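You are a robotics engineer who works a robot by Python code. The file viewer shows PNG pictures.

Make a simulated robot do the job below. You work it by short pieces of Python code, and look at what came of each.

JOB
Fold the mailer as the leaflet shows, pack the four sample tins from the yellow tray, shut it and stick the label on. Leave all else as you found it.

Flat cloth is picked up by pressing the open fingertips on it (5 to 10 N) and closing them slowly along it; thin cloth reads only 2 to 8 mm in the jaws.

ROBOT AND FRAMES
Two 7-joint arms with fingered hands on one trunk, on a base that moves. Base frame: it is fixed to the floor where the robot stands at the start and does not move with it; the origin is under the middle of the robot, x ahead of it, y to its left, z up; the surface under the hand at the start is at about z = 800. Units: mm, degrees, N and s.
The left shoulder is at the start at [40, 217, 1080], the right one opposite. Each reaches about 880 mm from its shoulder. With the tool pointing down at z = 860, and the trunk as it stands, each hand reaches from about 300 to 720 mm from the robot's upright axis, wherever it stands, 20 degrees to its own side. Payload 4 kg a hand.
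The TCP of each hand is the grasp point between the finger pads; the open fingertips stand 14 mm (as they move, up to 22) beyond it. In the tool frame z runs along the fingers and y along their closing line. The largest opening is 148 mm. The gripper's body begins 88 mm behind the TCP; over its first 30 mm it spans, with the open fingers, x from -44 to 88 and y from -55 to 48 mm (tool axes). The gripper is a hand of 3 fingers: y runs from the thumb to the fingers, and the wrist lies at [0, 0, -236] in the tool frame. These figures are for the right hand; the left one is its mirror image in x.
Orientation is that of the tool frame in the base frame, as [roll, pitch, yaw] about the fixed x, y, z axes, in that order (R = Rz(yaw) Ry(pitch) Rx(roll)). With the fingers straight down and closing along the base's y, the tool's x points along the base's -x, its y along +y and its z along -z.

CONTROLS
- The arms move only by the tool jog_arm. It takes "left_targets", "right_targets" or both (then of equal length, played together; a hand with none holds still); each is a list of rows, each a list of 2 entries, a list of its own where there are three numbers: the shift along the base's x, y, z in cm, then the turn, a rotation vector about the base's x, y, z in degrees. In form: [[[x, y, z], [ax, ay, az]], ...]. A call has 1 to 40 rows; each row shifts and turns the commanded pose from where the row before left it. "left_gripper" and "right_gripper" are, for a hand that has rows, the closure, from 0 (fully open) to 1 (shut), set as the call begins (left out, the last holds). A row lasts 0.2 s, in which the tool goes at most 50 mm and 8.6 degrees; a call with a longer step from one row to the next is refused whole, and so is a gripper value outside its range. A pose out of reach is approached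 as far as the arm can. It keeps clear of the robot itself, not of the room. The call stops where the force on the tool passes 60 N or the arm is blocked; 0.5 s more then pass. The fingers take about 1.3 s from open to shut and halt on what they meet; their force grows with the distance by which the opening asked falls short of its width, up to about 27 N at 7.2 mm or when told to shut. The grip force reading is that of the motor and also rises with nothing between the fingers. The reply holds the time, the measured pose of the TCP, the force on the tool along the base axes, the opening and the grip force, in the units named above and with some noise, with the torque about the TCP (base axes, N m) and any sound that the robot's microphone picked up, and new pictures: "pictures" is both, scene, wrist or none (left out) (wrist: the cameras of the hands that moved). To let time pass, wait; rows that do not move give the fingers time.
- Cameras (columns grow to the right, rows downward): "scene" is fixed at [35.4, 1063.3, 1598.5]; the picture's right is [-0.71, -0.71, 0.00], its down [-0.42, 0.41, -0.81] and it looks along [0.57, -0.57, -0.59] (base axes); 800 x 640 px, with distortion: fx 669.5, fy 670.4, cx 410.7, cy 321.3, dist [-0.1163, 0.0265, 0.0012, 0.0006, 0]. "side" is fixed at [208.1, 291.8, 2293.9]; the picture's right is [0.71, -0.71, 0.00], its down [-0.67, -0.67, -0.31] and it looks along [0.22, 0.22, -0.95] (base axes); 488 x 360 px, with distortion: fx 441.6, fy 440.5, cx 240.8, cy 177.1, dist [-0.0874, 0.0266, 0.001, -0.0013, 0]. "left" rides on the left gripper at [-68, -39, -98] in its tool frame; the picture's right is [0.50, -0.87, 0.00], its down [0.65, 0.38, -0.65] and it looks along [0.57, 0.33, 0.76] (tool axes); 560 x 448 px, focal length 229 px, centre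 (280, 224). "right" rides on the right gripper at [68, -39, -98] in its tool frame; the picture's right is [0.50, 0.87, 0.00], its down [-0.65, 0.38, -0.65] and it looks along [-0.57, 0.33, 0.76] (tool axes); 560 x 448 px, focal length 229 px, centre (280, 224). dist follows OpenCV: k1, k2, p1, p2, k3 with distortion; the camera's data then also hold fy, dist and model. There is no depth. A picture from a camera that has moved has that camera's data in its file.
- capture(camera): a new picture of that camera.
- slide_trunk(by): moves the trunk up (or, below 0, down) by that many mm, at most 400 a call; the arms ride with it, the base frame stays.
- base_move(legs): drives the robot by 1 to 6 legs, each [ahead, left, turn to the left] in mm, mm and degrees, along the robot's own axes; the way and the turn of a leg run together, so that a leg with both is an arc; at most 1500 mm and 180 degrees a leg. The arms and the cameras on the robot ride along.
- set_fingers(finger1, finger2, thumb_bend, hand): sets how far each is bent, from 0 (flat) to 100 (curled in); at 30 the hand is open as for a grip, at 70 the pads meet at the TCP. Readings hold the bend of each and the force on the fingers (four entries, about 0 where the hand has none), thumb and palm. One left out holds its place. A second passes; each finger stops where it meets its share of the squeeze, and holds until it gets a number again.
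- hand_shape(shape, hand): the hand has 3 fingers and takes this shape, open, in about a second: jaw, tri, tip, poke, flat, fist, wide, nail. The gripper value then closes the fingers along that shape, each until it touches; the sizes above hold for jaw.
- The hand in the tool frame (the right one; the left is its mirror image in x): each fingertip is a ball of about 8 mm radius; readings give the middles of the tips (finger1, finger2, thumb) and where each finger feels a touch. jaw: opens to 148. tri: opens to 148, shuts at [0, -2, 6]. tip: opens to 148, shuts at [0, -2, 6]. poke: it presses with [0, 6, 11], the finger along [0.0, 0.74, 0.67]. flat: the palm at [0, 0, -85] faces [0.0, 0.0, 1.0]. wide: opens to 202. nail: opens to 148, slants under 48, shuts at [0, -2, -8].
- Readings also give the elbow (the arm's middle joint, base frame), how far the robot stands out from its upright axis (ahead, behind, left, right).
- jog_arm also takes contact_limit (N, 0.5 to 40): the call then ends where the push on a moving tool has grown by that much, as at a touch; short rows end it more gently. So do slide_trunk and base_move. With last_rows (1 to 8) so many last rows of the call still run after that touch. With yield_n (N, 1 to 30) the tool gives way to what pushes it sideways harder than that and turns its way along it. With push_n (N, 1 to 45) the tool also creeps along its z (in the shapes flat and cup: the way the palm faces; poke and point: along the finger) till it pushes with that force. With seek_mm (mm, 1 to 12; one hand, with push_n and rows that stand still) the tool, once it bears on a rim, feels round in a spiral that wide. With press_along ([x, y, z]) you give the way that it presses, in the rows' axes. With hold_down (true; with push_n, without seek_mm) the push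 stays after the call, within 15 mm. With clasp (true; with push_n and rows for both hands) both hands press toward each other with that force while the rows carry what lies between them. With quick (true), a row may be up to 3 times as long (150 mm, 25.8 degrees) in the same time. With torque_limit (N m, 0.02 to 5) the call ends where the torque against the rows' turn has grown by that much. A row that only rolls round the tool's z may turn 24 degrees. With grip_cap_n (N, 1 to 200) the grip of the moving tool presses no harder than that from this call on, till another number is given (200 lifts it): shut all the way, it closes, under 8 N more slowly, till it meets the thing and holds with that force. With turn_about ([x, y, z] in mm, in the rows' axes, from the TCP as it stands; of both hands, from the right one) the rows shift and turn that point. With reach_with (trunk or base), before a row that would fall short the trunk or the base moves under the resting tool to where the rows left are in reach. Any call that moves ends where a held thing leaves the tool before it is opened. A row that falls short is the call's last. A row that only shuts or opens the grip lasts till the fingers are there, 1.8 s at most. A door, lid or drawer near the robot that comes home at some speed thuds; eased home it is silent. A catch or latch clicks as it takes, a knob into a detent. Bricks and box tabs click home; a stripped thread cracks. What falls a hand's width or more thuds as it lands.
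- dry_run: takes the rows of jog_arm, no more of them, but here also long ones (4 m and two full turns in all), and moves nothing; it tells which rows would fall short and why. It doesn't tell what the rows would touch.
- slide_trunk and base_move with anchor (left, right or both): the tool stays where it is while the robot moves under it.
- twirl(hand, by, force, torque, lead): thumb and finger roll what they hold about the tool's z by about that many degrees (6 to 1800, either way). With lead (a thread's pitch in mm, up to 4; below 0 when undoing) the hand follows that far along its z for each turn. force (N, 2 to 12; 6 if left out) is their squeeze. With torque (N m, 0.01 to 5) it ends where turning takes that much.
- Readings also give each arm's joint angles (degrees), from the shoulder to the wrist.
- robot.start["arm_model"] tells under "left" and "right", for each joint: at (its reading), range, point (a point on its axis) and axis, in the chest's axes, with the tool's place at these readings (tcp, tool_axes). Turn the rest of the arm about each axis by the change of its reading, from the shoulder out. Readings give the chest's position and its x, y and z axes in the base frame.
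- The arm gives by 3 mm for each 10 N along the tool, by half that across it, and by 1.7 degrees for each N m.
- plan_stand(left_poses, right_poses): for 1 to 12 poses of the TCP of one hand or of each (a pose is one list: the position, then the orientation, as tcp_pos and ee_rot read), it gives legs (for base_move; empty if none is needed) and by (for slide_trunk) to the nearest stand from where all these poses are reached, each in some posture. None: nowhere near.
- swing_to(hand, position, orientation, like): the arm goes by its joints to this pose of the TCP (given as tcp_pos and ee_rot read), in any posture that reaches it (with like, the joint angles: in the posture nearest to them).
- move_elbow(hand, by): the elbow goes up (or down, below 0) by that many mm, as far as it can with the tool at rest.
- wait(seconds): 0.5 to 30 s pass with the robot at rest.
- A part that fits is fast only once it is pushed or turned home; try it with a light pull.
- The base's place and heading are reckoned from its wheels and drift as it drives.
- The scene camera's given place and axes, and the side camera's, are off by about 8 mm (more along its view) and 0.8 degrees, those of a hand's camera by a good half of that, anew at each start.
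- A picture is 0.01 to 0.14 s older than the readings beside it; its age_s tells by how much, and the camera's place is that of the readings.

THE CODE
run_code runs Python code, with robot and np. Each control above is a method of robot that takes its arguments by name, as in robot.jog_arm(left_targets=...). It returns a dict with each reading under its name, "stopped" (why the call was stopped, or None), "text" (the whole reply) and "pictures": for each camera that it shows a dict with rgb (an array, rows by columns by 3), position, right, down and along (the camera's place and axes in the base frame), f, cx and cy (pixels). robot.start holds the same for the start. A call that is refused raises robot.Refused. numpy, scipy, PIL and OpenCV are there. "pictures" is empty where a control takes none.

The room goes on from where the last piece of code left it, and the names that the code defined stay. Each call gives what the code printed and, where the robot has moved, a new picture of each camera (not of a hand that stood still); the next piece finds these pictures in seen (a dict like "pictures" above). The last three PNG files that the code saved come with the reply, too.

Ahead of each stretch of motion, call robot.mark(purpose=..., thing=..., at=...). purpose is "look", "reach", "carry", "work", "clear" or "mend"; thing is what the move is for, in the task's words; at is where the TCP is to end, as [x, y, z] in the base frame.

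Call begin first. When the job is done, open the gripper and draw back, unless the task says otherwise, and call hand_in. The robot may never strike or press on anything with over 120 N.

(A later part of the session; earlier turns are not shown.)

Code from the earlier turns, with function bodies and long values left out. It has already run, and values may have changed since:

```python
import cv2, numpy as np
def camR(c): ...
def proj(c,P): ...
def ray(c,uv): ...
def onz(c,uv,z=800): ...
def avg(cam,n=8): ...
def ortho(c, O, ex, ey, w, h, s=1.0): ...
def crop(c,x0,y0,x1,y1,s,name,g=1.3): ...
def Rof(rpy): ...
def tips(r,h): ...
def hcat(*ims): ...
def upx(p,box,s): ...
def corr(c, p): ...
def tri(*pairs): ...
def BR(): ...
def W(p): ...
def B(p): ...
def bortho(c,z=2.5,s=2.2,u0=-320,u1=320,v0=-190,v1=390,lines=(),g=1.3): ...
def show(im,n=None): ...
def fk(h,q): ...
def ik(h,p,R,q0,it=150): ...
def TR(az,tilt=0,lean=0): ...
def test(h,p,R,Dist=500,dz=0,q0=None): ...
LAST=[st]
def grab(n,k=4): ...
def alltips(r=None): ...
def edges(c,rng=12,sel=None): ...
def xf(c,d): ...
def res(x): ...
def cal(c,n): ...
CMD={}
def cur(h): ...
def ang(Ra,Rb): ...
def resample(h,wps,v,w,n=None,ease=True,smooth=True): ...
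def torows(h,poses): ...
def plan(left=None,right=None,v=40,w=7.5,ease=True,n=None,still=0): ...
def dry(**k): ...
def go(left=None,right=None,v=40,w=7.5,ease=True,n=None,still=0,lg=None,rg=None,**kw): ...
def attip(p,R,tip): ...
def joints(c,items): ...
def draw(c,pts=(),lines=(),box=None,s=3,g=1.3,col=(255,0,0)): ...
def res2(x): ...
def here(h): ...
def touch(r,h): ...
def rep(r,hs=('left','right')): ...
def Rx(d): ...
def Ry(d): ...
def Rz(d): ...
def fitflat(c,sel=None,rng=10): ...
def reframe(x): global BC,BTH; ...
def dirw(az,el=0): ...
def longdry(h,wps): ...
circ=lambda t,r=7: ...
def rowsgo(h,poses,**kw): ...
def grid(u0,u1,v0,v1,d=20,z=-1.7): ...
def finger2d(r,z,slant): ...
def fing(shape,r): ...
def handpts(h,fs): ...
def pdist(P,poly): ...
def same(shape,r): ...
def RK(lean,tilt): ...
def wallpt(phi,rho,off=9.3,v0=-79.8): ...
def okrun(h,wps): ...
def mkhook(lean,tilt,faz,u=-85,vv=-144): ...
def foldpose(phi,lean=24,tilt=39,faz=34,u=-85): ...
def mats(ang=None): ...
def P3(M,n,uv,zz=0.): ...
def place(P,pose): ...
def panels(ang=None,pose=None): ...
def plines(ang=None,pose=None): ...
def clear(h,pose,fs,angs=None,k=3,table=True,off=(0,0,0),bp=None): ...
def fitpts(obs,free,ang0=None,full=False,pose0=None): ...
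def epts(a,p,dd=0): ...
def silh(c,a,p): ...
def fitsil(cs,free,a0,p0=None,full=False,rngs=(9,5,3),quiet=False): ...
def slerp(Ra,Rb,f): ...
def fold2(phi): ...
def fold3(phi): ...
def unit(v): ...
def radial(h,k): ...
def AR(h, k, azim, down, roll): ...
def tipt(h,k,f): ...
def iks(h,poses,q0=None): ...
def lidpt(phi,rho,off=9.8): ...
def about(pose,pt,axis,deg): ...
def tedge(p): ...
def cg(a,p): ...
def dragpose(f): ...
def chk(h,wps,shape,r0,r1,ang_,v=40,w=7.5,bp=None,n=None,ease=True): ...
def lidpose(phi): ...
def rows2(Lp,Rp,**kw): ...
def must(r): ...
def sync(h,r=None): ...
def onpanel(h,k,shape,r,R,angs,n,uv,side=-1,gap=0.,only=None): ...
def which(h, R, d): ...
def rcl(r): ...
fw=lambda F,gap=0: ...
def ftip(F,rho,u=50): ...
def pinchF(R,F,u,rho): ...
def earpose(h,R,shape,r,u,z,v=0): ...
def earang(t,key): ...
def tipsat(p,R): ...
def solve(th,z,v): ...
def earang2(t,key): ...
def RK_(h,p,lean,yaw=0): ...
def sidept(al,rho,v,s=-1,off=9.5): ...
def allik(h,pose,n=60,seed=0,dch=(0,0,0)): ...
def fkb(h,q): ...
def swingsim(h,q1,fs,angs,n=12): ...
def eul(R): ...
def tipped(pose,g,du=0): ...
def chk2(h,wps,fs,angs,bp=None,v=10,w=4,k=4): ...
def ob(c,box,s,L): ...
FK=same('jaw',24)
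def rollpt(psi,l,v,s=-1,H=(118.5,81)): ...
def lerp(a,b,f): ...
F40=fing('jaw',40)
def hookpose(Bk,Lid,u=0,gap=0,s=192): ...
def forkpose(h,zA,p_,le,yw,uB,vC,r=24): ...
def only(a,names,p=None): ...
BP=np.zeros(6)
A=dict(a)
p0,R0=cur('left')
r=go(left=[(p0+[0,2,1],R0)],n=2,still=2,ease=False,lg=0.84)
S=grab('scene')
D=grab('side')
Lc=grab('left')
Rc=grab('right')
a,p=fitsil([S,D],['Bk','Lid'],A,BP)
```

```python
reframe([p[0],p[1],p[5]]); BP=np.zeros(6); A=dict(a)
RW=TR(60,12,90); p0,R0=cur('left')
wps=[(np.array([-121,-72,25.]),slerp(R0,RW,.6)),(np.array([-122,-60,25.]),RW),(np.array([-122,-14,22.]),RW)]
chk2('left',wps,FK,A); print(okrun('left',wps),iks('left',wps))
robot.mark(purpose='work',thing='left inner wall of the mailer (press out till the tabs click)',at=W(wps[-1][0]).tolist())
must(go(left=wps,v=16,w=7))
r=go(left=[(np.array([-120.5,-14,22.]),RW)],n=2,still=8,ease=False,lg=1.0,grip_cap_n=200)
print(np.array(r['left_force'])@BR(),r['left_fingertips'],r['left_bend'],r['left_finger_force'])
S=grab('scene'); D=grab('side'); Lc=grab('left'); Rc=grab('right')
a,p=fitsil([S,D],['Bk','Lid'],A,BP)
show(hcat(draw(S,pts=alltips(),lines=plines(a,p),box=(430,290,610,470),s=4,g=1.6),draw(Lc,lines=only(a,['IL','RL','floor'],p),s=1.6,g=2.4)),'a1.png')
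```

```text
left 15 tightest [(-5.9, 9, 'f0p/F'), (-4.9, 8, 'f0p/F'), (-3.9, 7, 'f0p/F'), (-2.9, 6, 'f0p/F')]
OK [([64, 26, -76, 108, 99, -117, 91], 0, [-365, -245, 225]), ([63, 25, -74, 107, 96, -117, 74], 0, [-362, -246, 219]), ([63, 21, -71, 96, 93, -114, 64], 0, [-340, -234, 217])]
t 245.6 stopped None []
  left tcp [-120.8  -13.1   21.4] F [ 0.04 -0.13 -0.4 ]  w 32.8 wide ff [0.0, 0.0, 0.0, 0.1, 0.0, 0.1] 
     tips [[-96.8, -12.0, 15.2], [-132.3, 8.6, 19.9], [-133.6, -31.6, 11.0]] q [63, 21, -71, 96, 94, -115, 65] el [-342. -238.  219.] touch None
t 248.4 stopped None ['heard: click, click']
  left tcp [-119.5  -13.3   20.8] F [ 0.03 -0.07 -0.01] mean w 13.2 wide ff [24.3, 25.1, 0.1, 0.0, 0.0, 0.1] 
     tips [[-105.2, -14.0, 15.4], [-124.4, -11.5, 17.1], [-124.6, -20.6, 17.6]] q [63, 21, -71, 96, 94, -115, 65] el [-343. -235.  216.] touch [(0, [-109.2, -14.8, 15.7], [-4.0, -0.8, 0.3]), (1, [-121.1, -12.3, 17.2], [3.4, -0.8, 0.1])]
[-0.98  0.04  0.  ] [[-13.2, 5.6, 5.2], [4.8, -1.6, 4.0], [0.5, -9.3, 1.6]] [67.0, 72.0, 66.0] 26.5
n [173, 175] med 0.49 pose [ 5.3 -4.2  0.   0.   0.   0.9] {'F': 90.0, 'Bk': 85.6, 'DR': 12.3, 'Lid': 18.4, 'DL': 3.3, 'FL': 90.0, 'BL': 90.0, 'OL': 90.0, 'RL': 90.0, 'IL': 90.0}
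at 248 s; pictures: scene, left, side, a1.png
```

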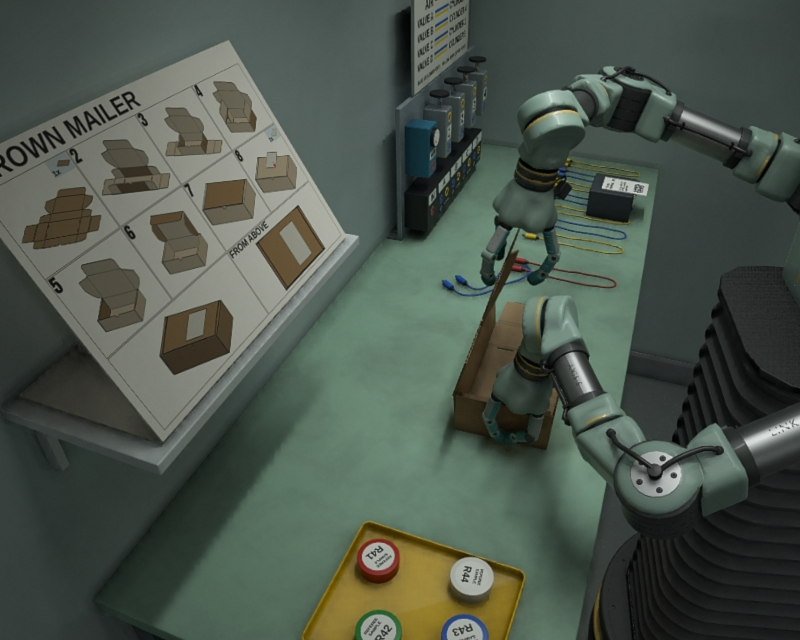

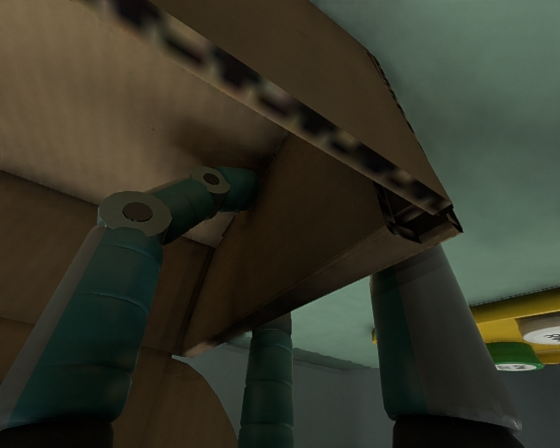

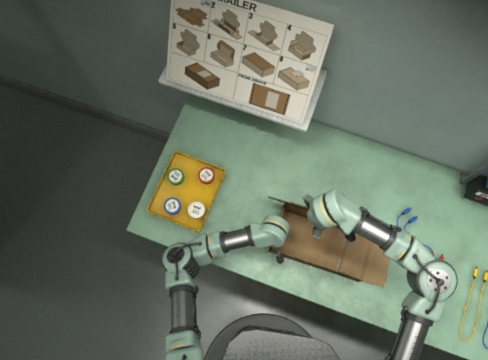

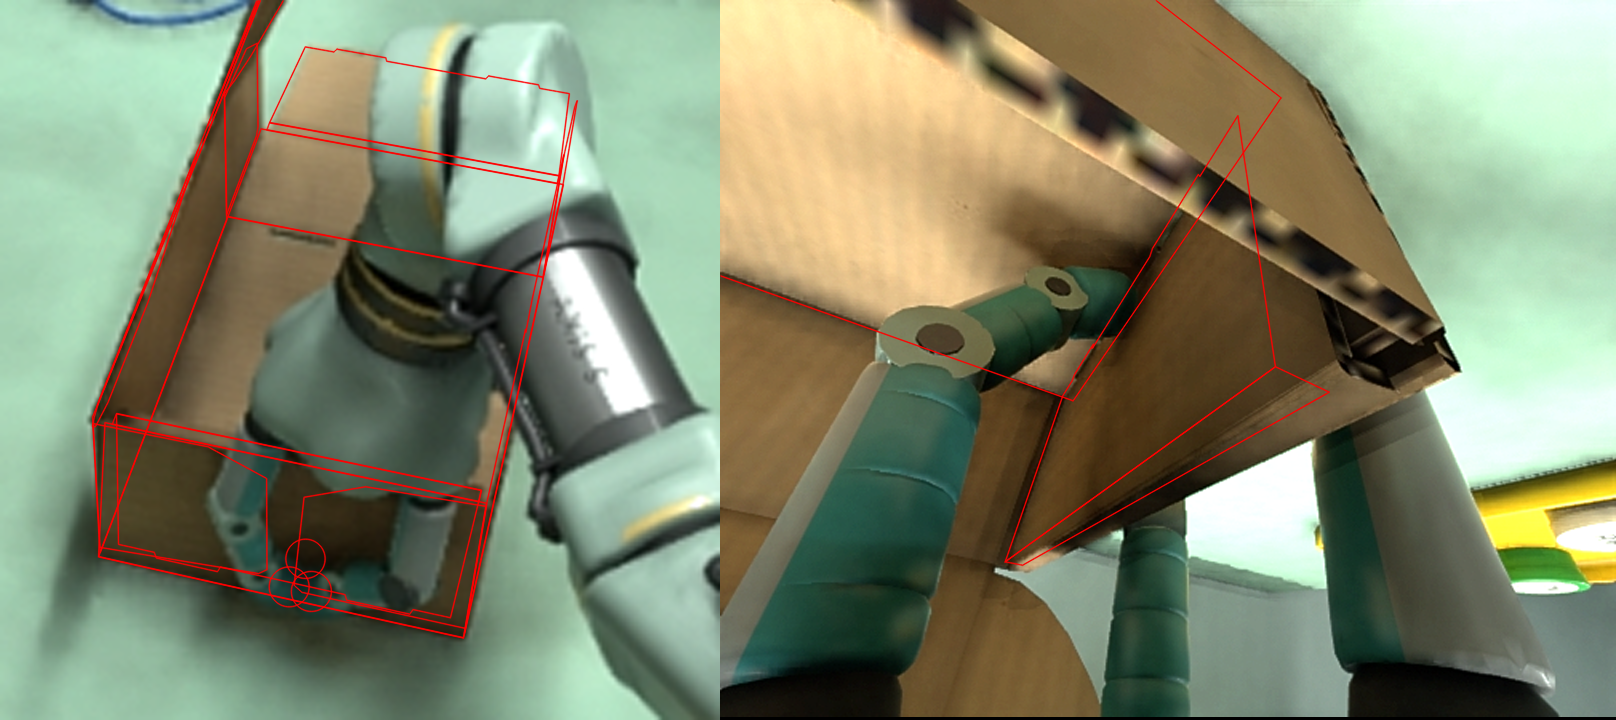

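```python
reframe([p[0],p[1],p[5]]); BP=np.zeros(6); A=dict(a)
print('wall line',B(onz(D,(187,102),800)).round(),B(onz(D,(457,172),800)).round(),'shelf',B([680,530,1120]).round(),B([491,940,1120]).round())
print(B(tips(LAST[0],'right')).round(1))
T0=tipt('right',0,F40)
def backpose(Bk,Lid,u,tilt,gap=0,s=190):
    M=mats(dict(Bk=Bk,Lid=Lid)); return attip(P3(M,'T',(u,150.5+s))[0]+M['T'][:3,2]*(9.5+gap),TR(210,tilt,90),T0)
seq=[(84,16,15,10),(83,0,35,14),(82,-15,42,22),(82,-30,45,30),(82,-44,45,36)]
bk=[backpose(*x) for x in seq]
for q,x in zip(bk,seq): print(q[0].round(),clear('right',q,[F40]*3,dict(A,Bk=x[0],Lid=x[1]),k=3),'wrist',(q[0]-236*q[1][:,2]).round())
print(okrun('right',bk),iks('right',bk[-1:]))
```

```text
wall line [-575.  361.   -2.] [441. 403.  -2.] shelf [-116.  231.  318.] [-567.  253.  318.]
[[-14.   -9.7 250.6]
 [-50.6  47.2 260.4]
 [ 18.3  49.7 261.3]]
[ 15.  80. 274.] [('f0tip/T', -0.5), ('f0d/T', 6.1), ('f0m/T', 8.3)] wrist [ 15.  39. 506.]
[ 35. 137. 280.] [('f0tip/T', -0.5), ('f0d/T', 10.3), ('f0m/T', 14.7)] wrist [ 35.  80. 509.]
[ 42. 188. 274.] [('f0tip/T', -0.5), ('f0d/T', 13.4), ('f0m/T', 19.4)] wrist [ 42.  99. 493.]
[ 45. 229. 256.] [('f0tip/T', -0.5), ('f0d/T', 14.1), ('f0m/T', 20.4)] wrist [ 45. 111. 460.]
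[ 45. 260. 228.] [('f0tip/T', -0.5), ('f0d/T', 12.8), ('f0m/T', 18.5)] wrist [ 45. 122. 418.]
OK [([95, 14, -90, 54, -139, 84, 89], 0, [236, -81, 397])]
at 248 s; pictures: scene, side
```

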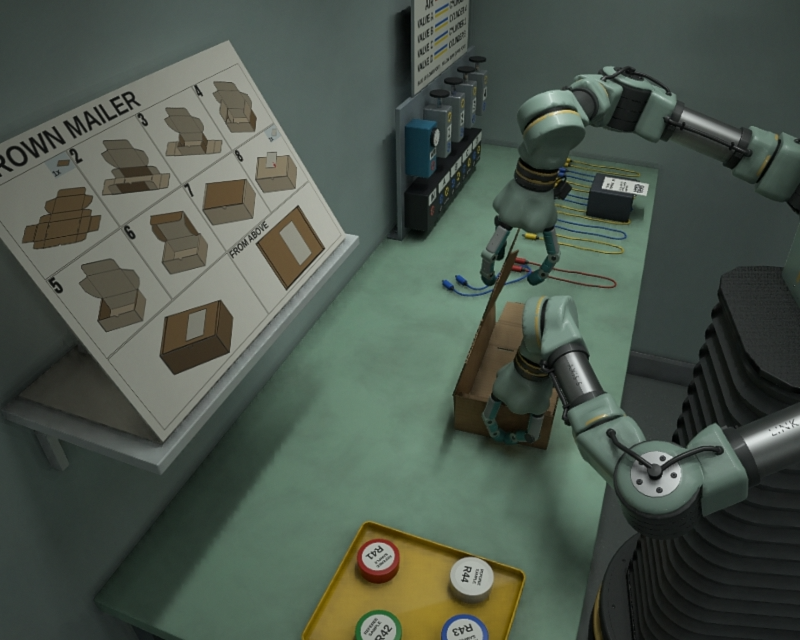

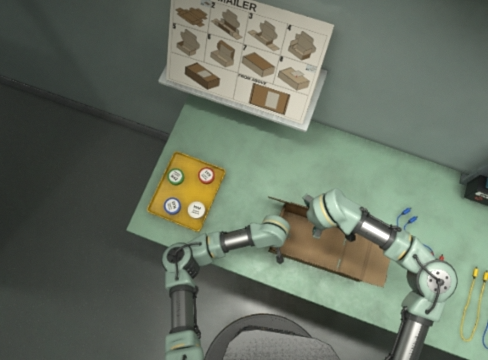

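```python
sync('left')
robot.mark(purpose='work',thing='hold the mailer down by its left wall',at=W(cur('left')[0]).tolist())
must(go(left=here('left'),n=5,push_n=20,hold_down=True))
robot.mark(purpose='work',thing='lid of the mailer (bend back, out of the way)',at=W(bk[-1][0]).tolist())
must(go(right=[bk[0],bk[1],backpose(82.5,-8,39,18)],v=25,still=2))
r=go(right=bk[2:],v=5,w=2,ease=False,contact_limit=2.5)
print(np.array(r['right_force'])@BR(),np.array(r['left_force'])@BR())
S=grab('scene'); D=grab('side'); Lc=grab('left')
a,p=fitsil([S,D],['Bk','Lid'],dict(A,Bk=82,Lid=-40,F=85),BP,rngs=(12,7,4,3))
show(hcat(draw(S,pts=alltips(),lines=plines(a,p),box=(280,190,620,480),s=2.5,g=1.4),draw(Lc,s=1.6,g=2.4)),'a1.png')
```

```text
t 249.7 stopped None []
  left tcp [-124.8   -6.2   17. ] F [-1.06 -3.97 12.23] mean w 13.9 wide ff [29.0, 0.1, 0.0, 0.0, 0.0, 0.1] 
     tips [[-111.3, -8.8, 12.6], [-129.9, -4.0, 14.8], [-130.0, -13.4, 13.7]] q [63, 21, -71, 95, 92, -114, 64] el [-346. -227.  215.] touch [(0, [-115.2, -8.8, 12.9], [-3.9, -0.0, 0.3])]
t 252.6 stopped None []
  right tcp [ 41.4 164.3 277.2] F [ 0.19 -0.69 -0.05] mean w 64.4 jaw ff [0.7, 0.0, 0.0, 0.1, 0.0, 0.0] 
     tips [[42.0, 128.1, 259.6], [7.0, 184.9, 277.4], [75.9, 184.8, 278.6]] q [105, 16, -93, 61, -126, 106, 81] el [246. -96. 457.] touch [(0, [42.1, 135.4, 257.2], [0.2, 7.3, -2.4])]
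t 257.7 stopped None []
  right tcp [ 44.7 260.4 226.6] F [-0.15 -1.16  0.7 ]  w 64.1 jaw ff [1.3, 0.0, 0.0, 0.0, 0.0, 0.0] 
     tips [[44.5, 231.8, 198.3], [10.3, 279.9, 233.4], [79.2, 279.6, 233.9]] q [96, 15, -92, 54, -137, 83, 90] el [237. -86. 398.] touch [(0, [42.9, 236.8, 190.6], [-1.6, 5.0, -7.8])]
[-0.15 -1.16  0.7 ] [-1.11 -5.17 18.9 ]
n [157, 254] med 0.44 pose [-2.5  1.   0.   0.   0.  -0.2] {'F': 85.0, 'Bk': 85.2, 'DR': 12.3, 'Lid': -48.9, 'DL': 3.3, 'FL': 90.0, 'BL': 90.0, 'OL': 90.0, 'RL': 90.0, 'IL': 90.0}
at 258 s; pictures: scene, right, left, side, a1.png
```

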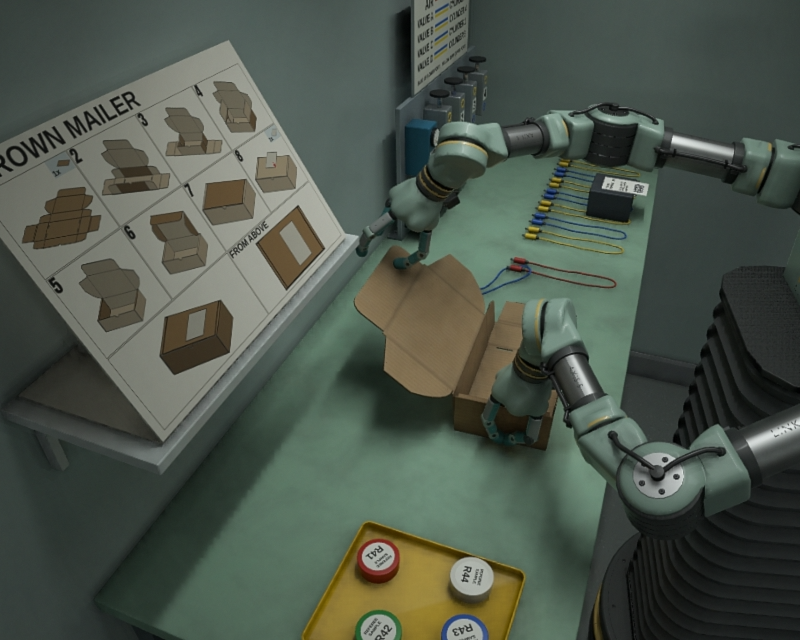

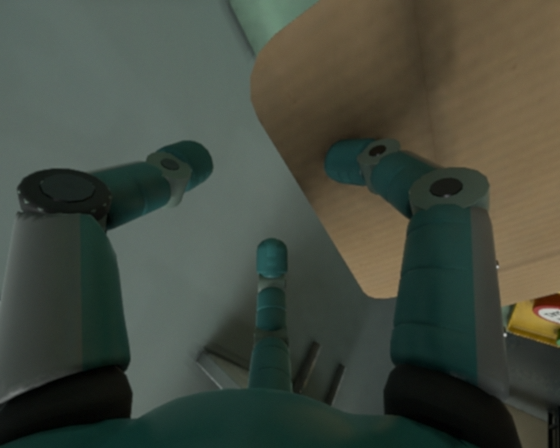

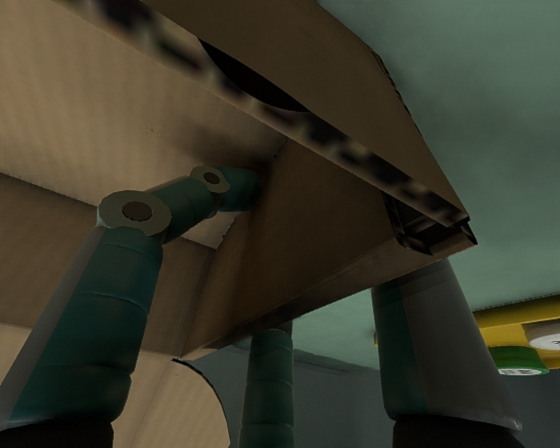

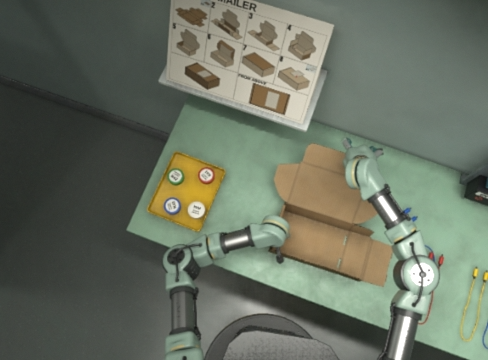

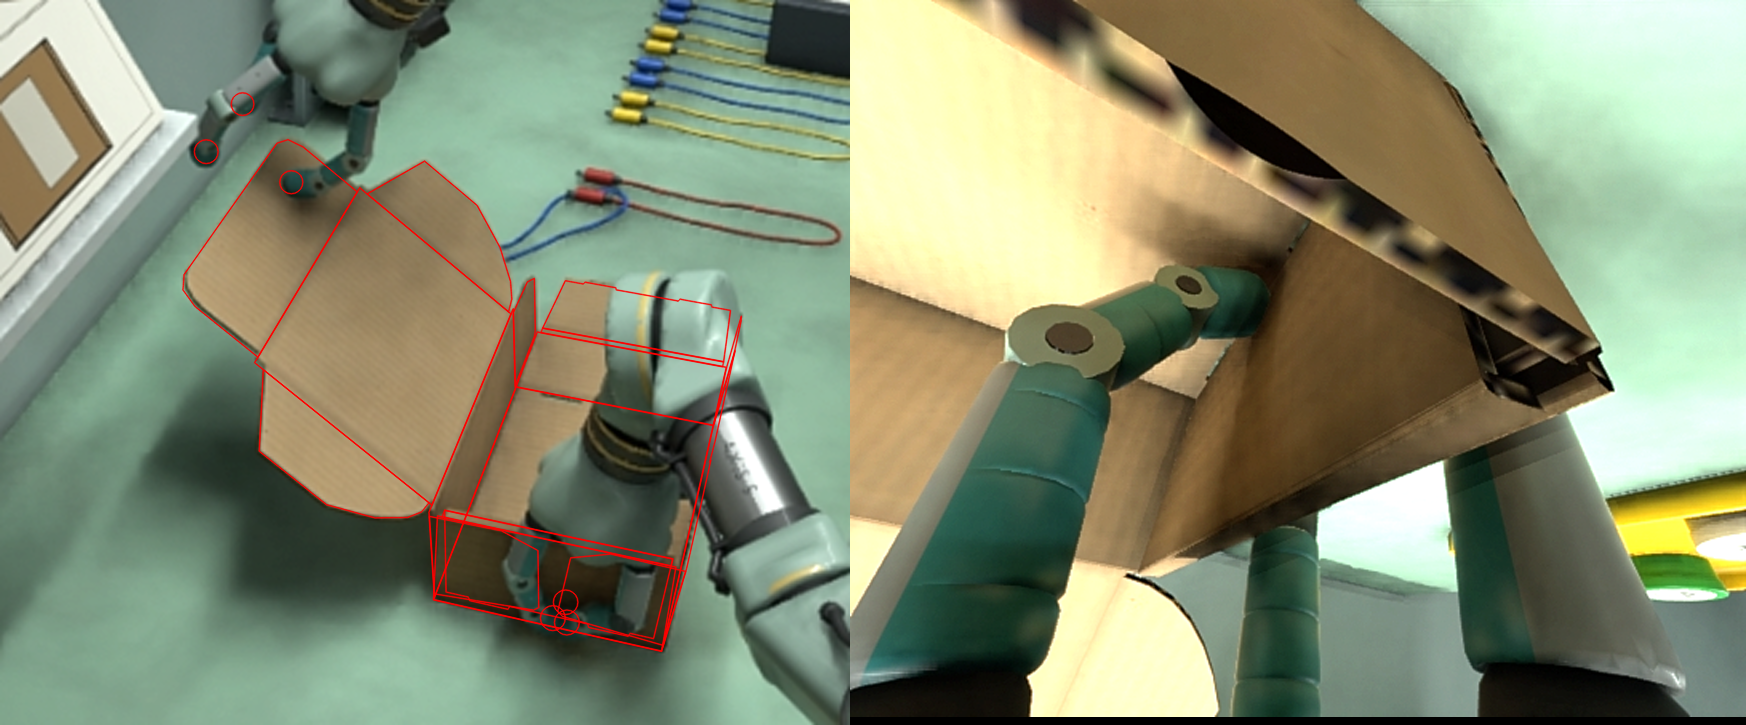

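```python
reframe([p[0],p[1],p[5]]); BP=np.zeros(6); A=dict(a)
back=[backpose(85,l,45,t) for l,t in [(-36,31),(-24,26),(-12,20)]]
for ktop in (0,2):
    RT=lambda az,dn: AR('right',ktop,az,dn,180)
    R0=back[-1][1]
    keys=back+[(np.array([190,110,270.]),slerp(R0,RT(180,22),.4)),(np.array([245,60,140.]),slerp(R0,RT(180,22),.85)),(np.array([178,48,62.]),RT(180,22)),(np.array([85,0,68.]),RT(180,22)),(np.array([178,-48,62.]),RT(180,22)),(np.array([85,0,68.]),RT(180,22)),
      (np.array([275,-100,50.]),RT(140,33)),(np.array([245,-55,28.]),RT(140,33)),(np.array([215,-40,110.]),RT(155,15)),(np.array([135,-25,150.]),RT(168,-3)),(np.array([118,-20,110.]),RT(175,35)),(np.array([118,-15,85.]),RT(180,75)),(np.array([120,-10,22.]),RT(180,89.9))]
    print(ktop,okrun('right',keys),round(ang(R0,RT(180,22))))
    for x in iks('right',keys)[2:]: print('  ',x)
```

```text
0 row 15, 16 (row 15: joint 3, 7 at its end (1 is at the shoulder); short by 12.0 mm and 19.0  119
   ([105, 16, -93, 62, -127, 104, 82], 0, [254, -96, 457])
   ([98, 41, -81, 63, -109, 115, 91], 0, [402, -125, 413])
   ([63, 56, -60, 66, -79, 98, 115], 0, [488, -196, 275])
   ([46, 51, -53, 70, -67, 79, 127], 0, [472, -216, 205])
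   ([42, 50, -54, 90, -70, 59, 149], 0, [468, -224, 188])
   ([31, 63, -48, 95, -61, 63, 136], 0, [530, -285, 214])
   ([42, 50, -54, 90, -71, 59, 149], 0, [467, -224, 187])
   ([14, 91, -59, 128, -43, -7, 169], 0, [597, -368, 349])
   ([53, 81, -95, 122, -10, -9, 139], 0, [580, -325, 312])
   ([28, 80, -59, 113, -8, 24, 117], 0, [579, -333, 291])
   ([33, 64, -57, 102, -13, 44, 111], 0, [532, -283, 219])
   ([80, 63, -100, 107, -61, 37, 169], 0, [514, -210, 328])
   ([114, 31, -144, 94, -55, 49, 169], 42, [361, -122, 475])
   ([105, 20, -144, 79, -63, 62, 169], 64, [289, -93, 431])
2 OK 144
   ([105, 16, -93, 62, -127, 104, 82], 0, [254, -96, 457])
   ([95, 62, -84, 109, -121, 63, 52], 0, [510, -203, 384])
   ([57, 68, -68, 84, -49, 60, -88], 0, [539, -254, 286])
   ([54, 54, -69, 70, -54, 73, -117], 0, [479, -206, 232])
   ([52, 53, -71, 90, -55, 51, -97], 0, [477, -209, 224])
   ([43, 66, -66, 95, -49, 57, -110], 0, [536, -270, 246])
   ([52, 53, -70, 90, -56, 51, -97], 0, [477, -209, 222])
   ([32, 91, -77, 128, -43, -7, -71], 0, [597, -370, 348])
   ([56, 81, -98, 122, -14, -9, -96], 0, [580, -323, 314])
   ([26, 79, -57, 113, -10, 24, -121], 0, [579, -335, 289])
   ([32, 63, -55, 102, -15, 44, -128], 0, [531, -286, 215])
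   ([78, 63, -97, 107, -63, 38, -70], 0, [515, -212, 322])
   ([103, 42, -119, 106, -97, 63, -40], 0, [412, -130, 415])
   ([100, 30, -126, 99, -104, 68, -33], 0, [341, -100, 404])
at 258 s; pictures: scene, side
```

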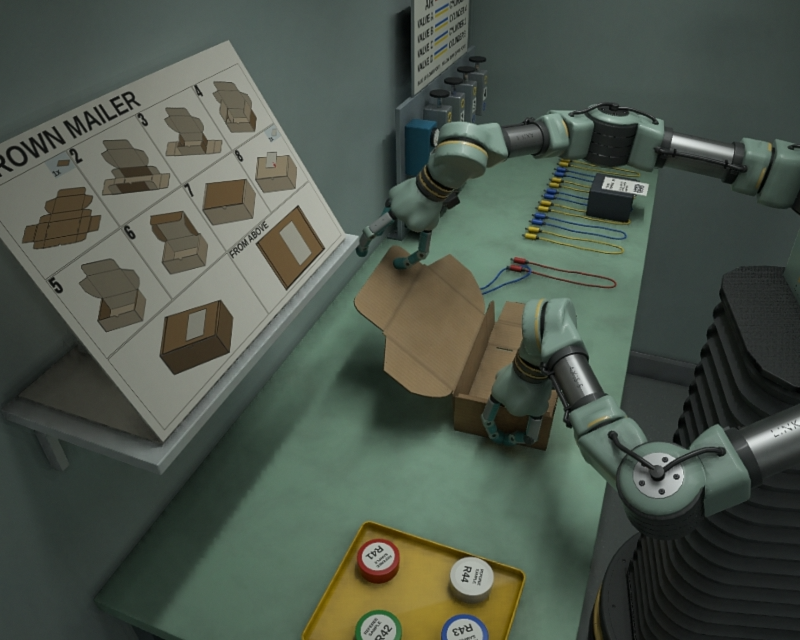

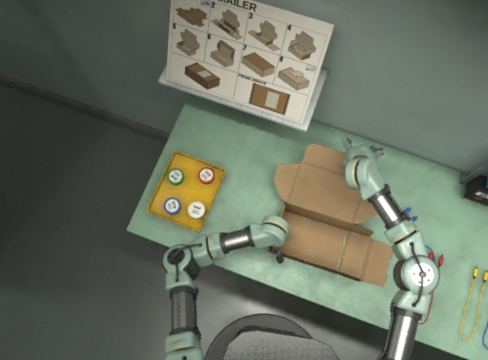

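```python
RT=lambda az,dn: AR('right',2,az,dn,180)
RER=RT(176,22); kfar=which('right',RER,[0,1,0]); knear=which('right',RER,[0,-1,0]); print(kfar,knear)
def earpt(key,th,d,rho,gap=0):
    n='F' if key[0]=='F' else 'Bk'; s=1 if key[1]=='R' else -1; sv=-1 if n=='F' else 1
    M=mats(dict(A,**{key:th})); return P3(M,key,(s*(117+d),sv*(76+rho)))[0]-M[key][:3,2]*(9.5+gap)
hb=attip(earpt('BRr',0,52,42,7),RER,tipt('right',kfar,F40)); R0=back[-1][1]
wps=back+[(np.array([120,135,295.]),slerp(R0,RER,.15)),(np.array([235,75,240.]),slerp(R0,RER,.5)),(np.array([255,66,110.]),slerp(R0,RER,.92)),(hb[0]+[42,2,3],RER),hb]
Aexp=dict(A,Lid=-15)
CM0=CMD['right']; CMD['right']=(W(back[-1][0]),BR()@back[-1][1]); chk2('right',wps[3:],[F40]*3,Aexp,v=15); CMD['right']=CM0
print(okrun('right',wps))
robot.mark(purpose='clear',thing='lid of the mailer',at=W(back[-1][0]).tolist())
must(go(right=back,v=30))
S=grab('scene'); D=grab('side')
a,p=fitsil([S,D],['Bk','Lid'],dict(A,Lid=-15),BP,rngs=(12,7,4,3))
show(draw(S,pts=alltips(),lines=plines(a,p),box=(330,170,640,480),s=2.5,g=1.4),'a1.png')
for nm,px in [('red loop',(615,283)),('red mid',(560,285)),('red plug',(515,268)),('blue plug',(448,286)),('blue',(485,293))]: print(nm,B(onz(S,px,803)).round())
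```

```text
0 1
right 40 tightest [(5.3, 2, 'f1tip/T'), (6.5, 39, 'f0tip/BRr'), (6.7, 3, 'f1tip/T'), (7.1, 38, 'f0tip/BRr')]
OK
t 259.3 stopped None []
  right tcp [ 45.5 167.3 277.8] F [-0.49 -0.08 -0.8 ]  w 64.0 jaw ff [0.0, 0.0, 0.0, 0.0, 0.1, 0.1] 
     tips [[44.9, 133.2, 258.5], [11.1, 187.9, 278.9], [80.0, 187.8, 279.8]] q [105, 18, -92, 64, -128, 105, 82] el [259. -93. 454.] touch None
n [148, 258] med 0.45 pose [ 0.1  0.   0.   0.   0.  -0. ] {'F': 85.0, 'Bk': 84.2, 'DR': 12.3, 'Lid': -21.7, 'DL': 3.3, 'FL': 90.0, 'BL': 90.0, 'OL': 90.0, 'RL': 90.0, 'IL': 90.0}
red loop [ 421. -147.    1.]
red mid [374. -31.   1.]
red plug [413.  77.   1.]
blue plug [294. 202.   1.]
blue [292. 119.   1.]
at 259 s; pictures: scene, right, side, a1.png
```

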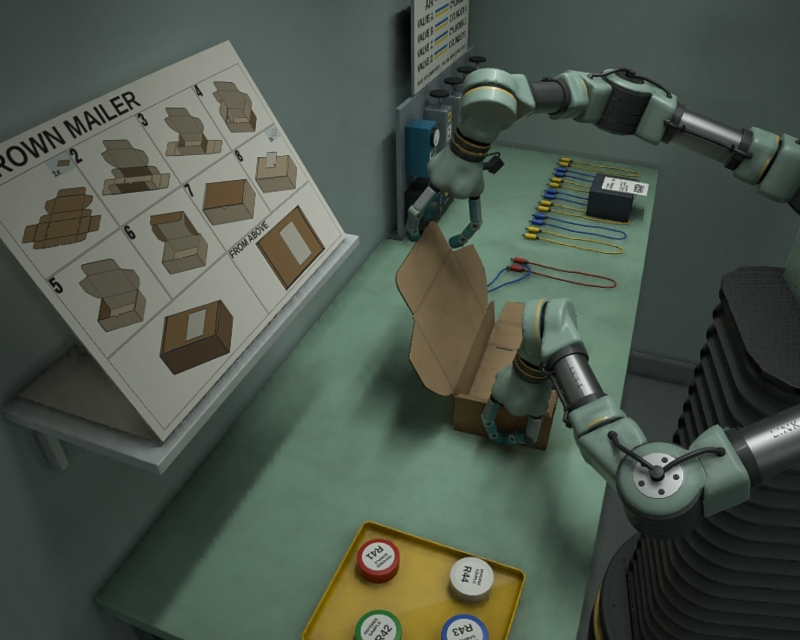

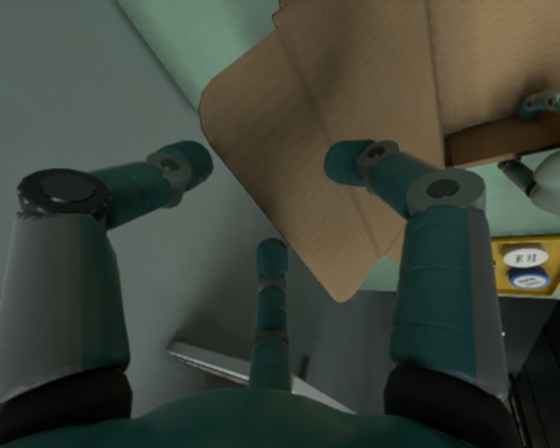

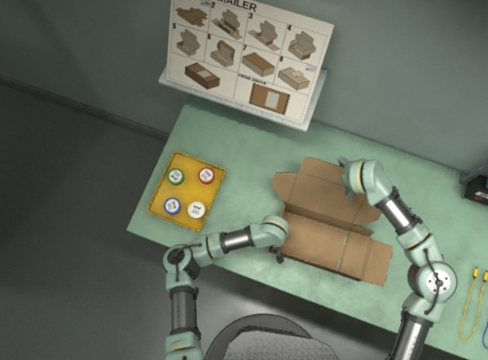

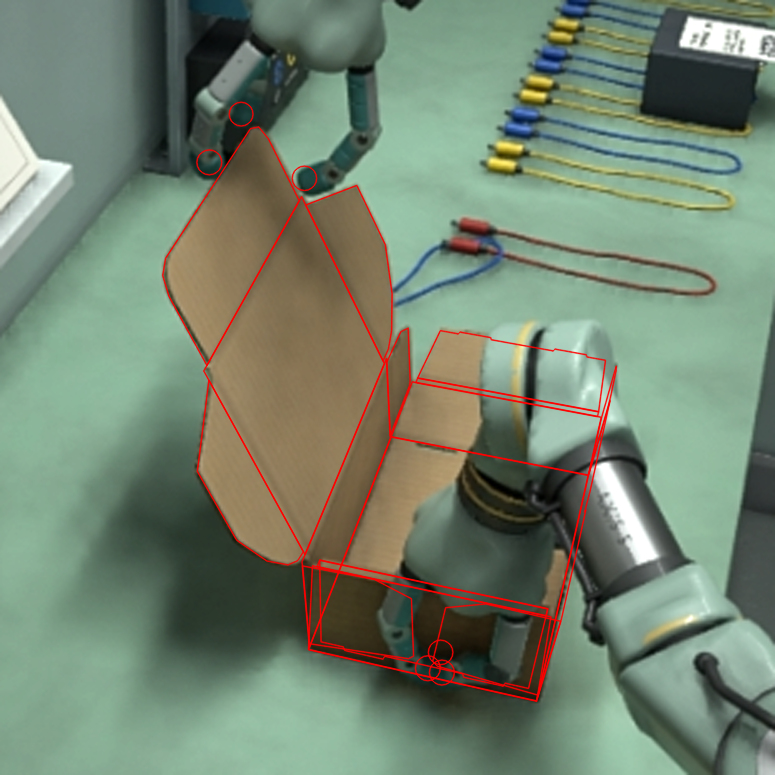

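```python
A=dict(a); BP=np.zeros(6)
hb=attip(earpt('BRr',0,52,42,7),RER,tipt('right',kfar,F40))
wps=[(np.array([120,138,305.]),slerp(R0,RER,.15)),(np.array([235,75,240.]),slerp(R0,RER,.5)),(np.array([255,66,110.]),slerp(R0,RER,.92)),(hb[0]+[42,2,3],RER),hb]
arcB=[attip(earpt('BRr',th,d,42),RER,tipt('right',kfar,F40)) for th,d in [(0,52),(20,50),(42,47),(65,44),(88,43),(110,45),(133,48)]]
chk2('right',wps,[F40]*3,A,v=15)
for q,th in zip(arcB,(0,20,42,65,88,110,133)): print(th,clear('right',q,[F40]*3,dict(A,BRr=th),k=4))
print(okrun('right',wps+arcB))
robot.mark(purpose='reach',thing='right back ear of the mailer',at=W(hb[0]).tolist())
must(go(right=wps,v=40))
robot.mark(purpose='work',thing='right back ear of the mailer (fold in)',at=W(arcB[-1][0]).tolist())
must(go(right=arcB,v=16,still=1))
T=B(tips(LAST[0],'right')); print(earang(T[kfar],'BRr'))
S=grab('scene'); D=grab('side'); Rc=grab('right')
a,p=fitsil([S,D],['Bk','Lid','F'],dict(A,BRr=130),BP)
show(hcat(draw(S,pts=alltips(),lines=plines(a,p),box=(400,220,660,470),s=2.8,g=1.4),draw(Rc,lines=plines(a,p),s=1.6,g=1.6)),'a1.png')
```

```text
right 40 tightest [(6.5, 39, 'f0tip/BRr'), (7.1, 38, 'f0tip/BRr'), (10.4, 0, 'f1tip/T'), (11.0, 37, 'f0tip/BRr')]
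0 [('f0tip/BRr', -0.5), ('f0d/BRr', 4.0), ('f0m/BRr', 5.4), ('f2tip/DR', 19.9)]
20 [('f0tip/BRr', -0.5), ('f0d/BRr', 8.5), ('f0m/BRr', 11.9), ('f1tip/OR', 32.8)]
42 [('f0tip/BRr', -0.5), ('f0d/BRr', 12.1), ('f0m/BRr', 17.3), ('f1tip/OR', 34.5)]
65 [('f0tip/BRr', -0.5), ('f0d/BRr', 13.9), ('f0m/BRr', 20.1), ('f1p/FR', 21.8)]
88 [('f0tip/BRr', -0.5), ('f0d/BRr', 13.4), ('f1p/FR', 15.1), ('f1m/FR', 16.1)]
110 [('f0tip/BRr', -0.5), ('f0d/BRr', 10.9), ('f1p/FR', 12.2), ('f1m/FR', 13.2)]
133 [('f0tip/BRr', -0.5), ('f0d/BRr', 6.5), ('f0m/BRr', 9.0), ('cam/DR', 12.1)]
OK
t 265.5 stopped None []
  right tcp [167.3  65.   58.1] F [-0.54  0.05  0.1 ]  w 64.0 jaw ff [0.1, 0.0, 0.0, 0.0, 0.0, 0.0] 
     tips [[171.0, 98.1, 37.3], [166.7, 30.8, 37.2], [147.8, 66.3, 93.2]] q [52, 53, -68, 71, -53, 68, -113] el [ 471. -204.  229.] touch None
t 268.1 stopped None []
  right tcp [88.1  5.8 65.8] F [ 1.43 -0.51  0.1 ]  w 63.2 jaw ff [0.8, 0.0, 0.0, 0.0, 0.1, 0.1] 
     tips [[92.1, 38.0, 45.4], [87.7, -28.5, 44.9], [68.6, 7.1, 100.8]] q [51, 55, -71, 93, -53, 45, -95] el [ 484. -216.  229.] touch [(0, [81.2, 42.2, 46.3], [-10.9, 4.2, 0.9])]
(133.0, 49.5, 41.1)
n [138, 269] med 0.3 pose [0.9 2.  0.  0.  0.  0.1] {'F': 82.6, 'Bk': 85.5, 'DR': 12.3, 'Lid': -23.3, 'DL': 3.3, 'FL': 90.0, 'BL': 90.0, 'OL': 90.0, 'RL': 90.0, 'IL': 90.0, 'BRr': 130.0}
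at 268 s; pictures: scene, right, side, a1.png
```

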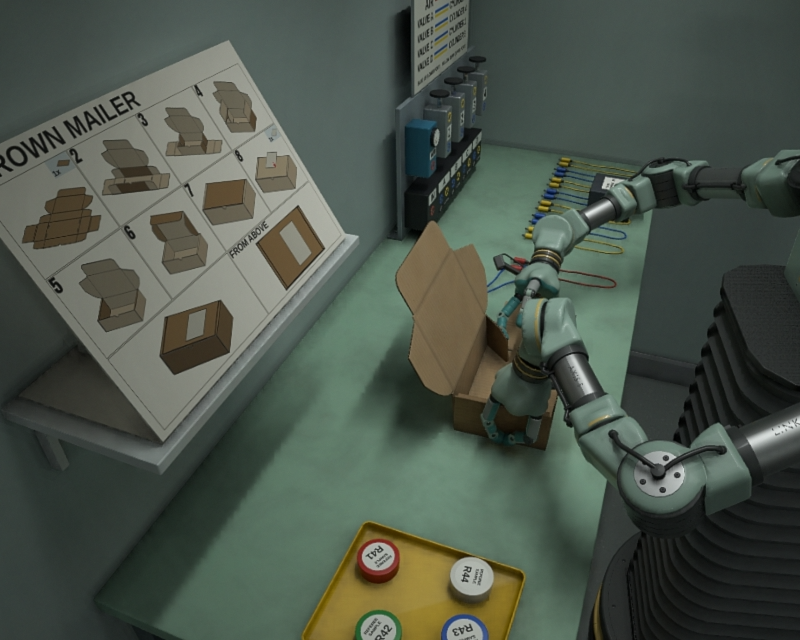

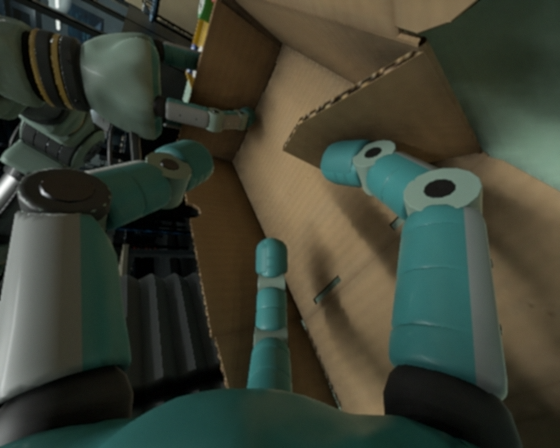

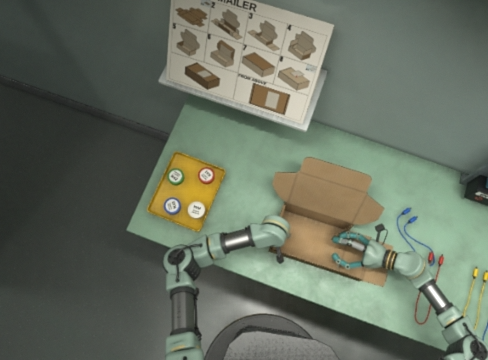

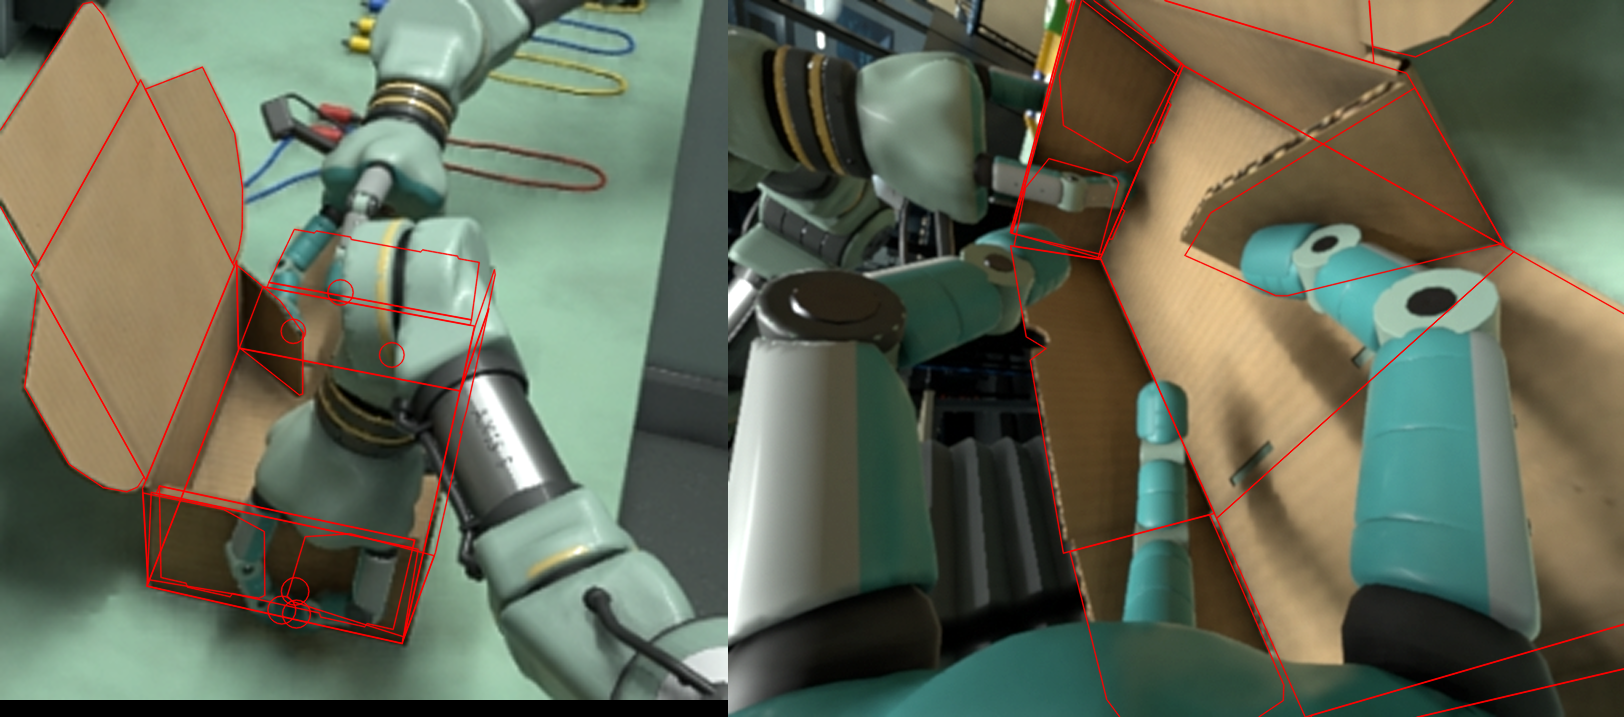

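```python
import inspect, time
names=['W','B','BR','reframe','grab','draw','show','hcat','only','plines','P3','place','fitsil','fitpts','ob','go','must','here','cur','sync','rowsgo','rows2','okrun','iks','allik','swingsim','rep','tips','alltips','touch','TR','AR','RK_','about','attip','tipt','fing','same','which','rcl','onpanel','pinchF','tipped','sidept','rollpt','forkpose','earpt','earang','hookpose','backpose','clear','chk','chk2','bortho','ortho','slerp','lerp']
S=grab('scene'); D=grab('side'); Rc=grab('right'); Lc=grab('left')
print(proj(S,W([[0,0,0],[300,0,0],[-120,0,0],[0,300,80]])))
print(proj(D,W([[0,0,0],[300,0,0],[-120,0,0],[0,300,80]])))
show(np.clip(S['rgb']*1.2,0,255).astype(np.uint8))
show(hcat(np.clip(Rc['rgb']*1.2,0,255).astype(np.uint8),np.clip(Lc['rgb']*1.2,0,255).astype(np.uint8)))
show(cv2.resize(np.clip(D['rgb']*1.2,0,255).astype(np.uint8),None,fx=2,fy=2,interpolation=cv2.INTER_CUBIC))
try: print(arcB)
except Exception as e: print(e)
```

```text
[[512.51 392.41]
 [540.37 301.05]
 [497.91 439.56]
 [352.86 325.08]]
[[308.83 240.36]
 [394.87 268.08]
 [274.86 229.35]
 [336.26 152.99]]
[(array([165.5 ,  55.66,  61.83]), array([[ 0.07,  0.37, -0.92],
       [ 1.  , -0.03,  0.06],
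       [ 0.  , -0.93, -0.37]])), (array([163.71,  37.99,  63.62]), array([[ 0.07,  0.37, -0.92],
       [ 1.  , -0.03,  0.06],
       [ 0.  , -0.93, -0.37]])), (array([154.7 ,  21.78,  65.26]), array([[ 0.07,  0.37, -0.92],
       [ 1.  , -0.03,  0.06],
       [ 0.  , -0.93, -0.37]])), (array([140.54,  10.32,  66.41]), array([[ 0.07,  0.37, -0.92],
       [ 1.  , -0.03,  0.06],
       [ 0.  , -0.93, -0.37]])), (array([124.25,   3.56,  67.1 ]), array([[ 0.07,  0.37, -0.92],
       [ 1.  , -0.03,  0.06],
       [ 0.  , -0.93, -0.37]])), (array([106.7 ,   0.69,  67.39]), array([[ 0.07,  0.37, -0.92],
       [ 1.  , -0.03,  0.06],
       [ 0.  , -0.93, -0.37]])), (array([87.29,  4.66, 66.99]), array([[ 0.07,  0.37, -0.92],
       [ 1.  , -0.03,  0.06],
       [ 0.  , -0.93, -0.37]]))]
at 268 s; pictures: p83.png, p84.png, p85.png
```

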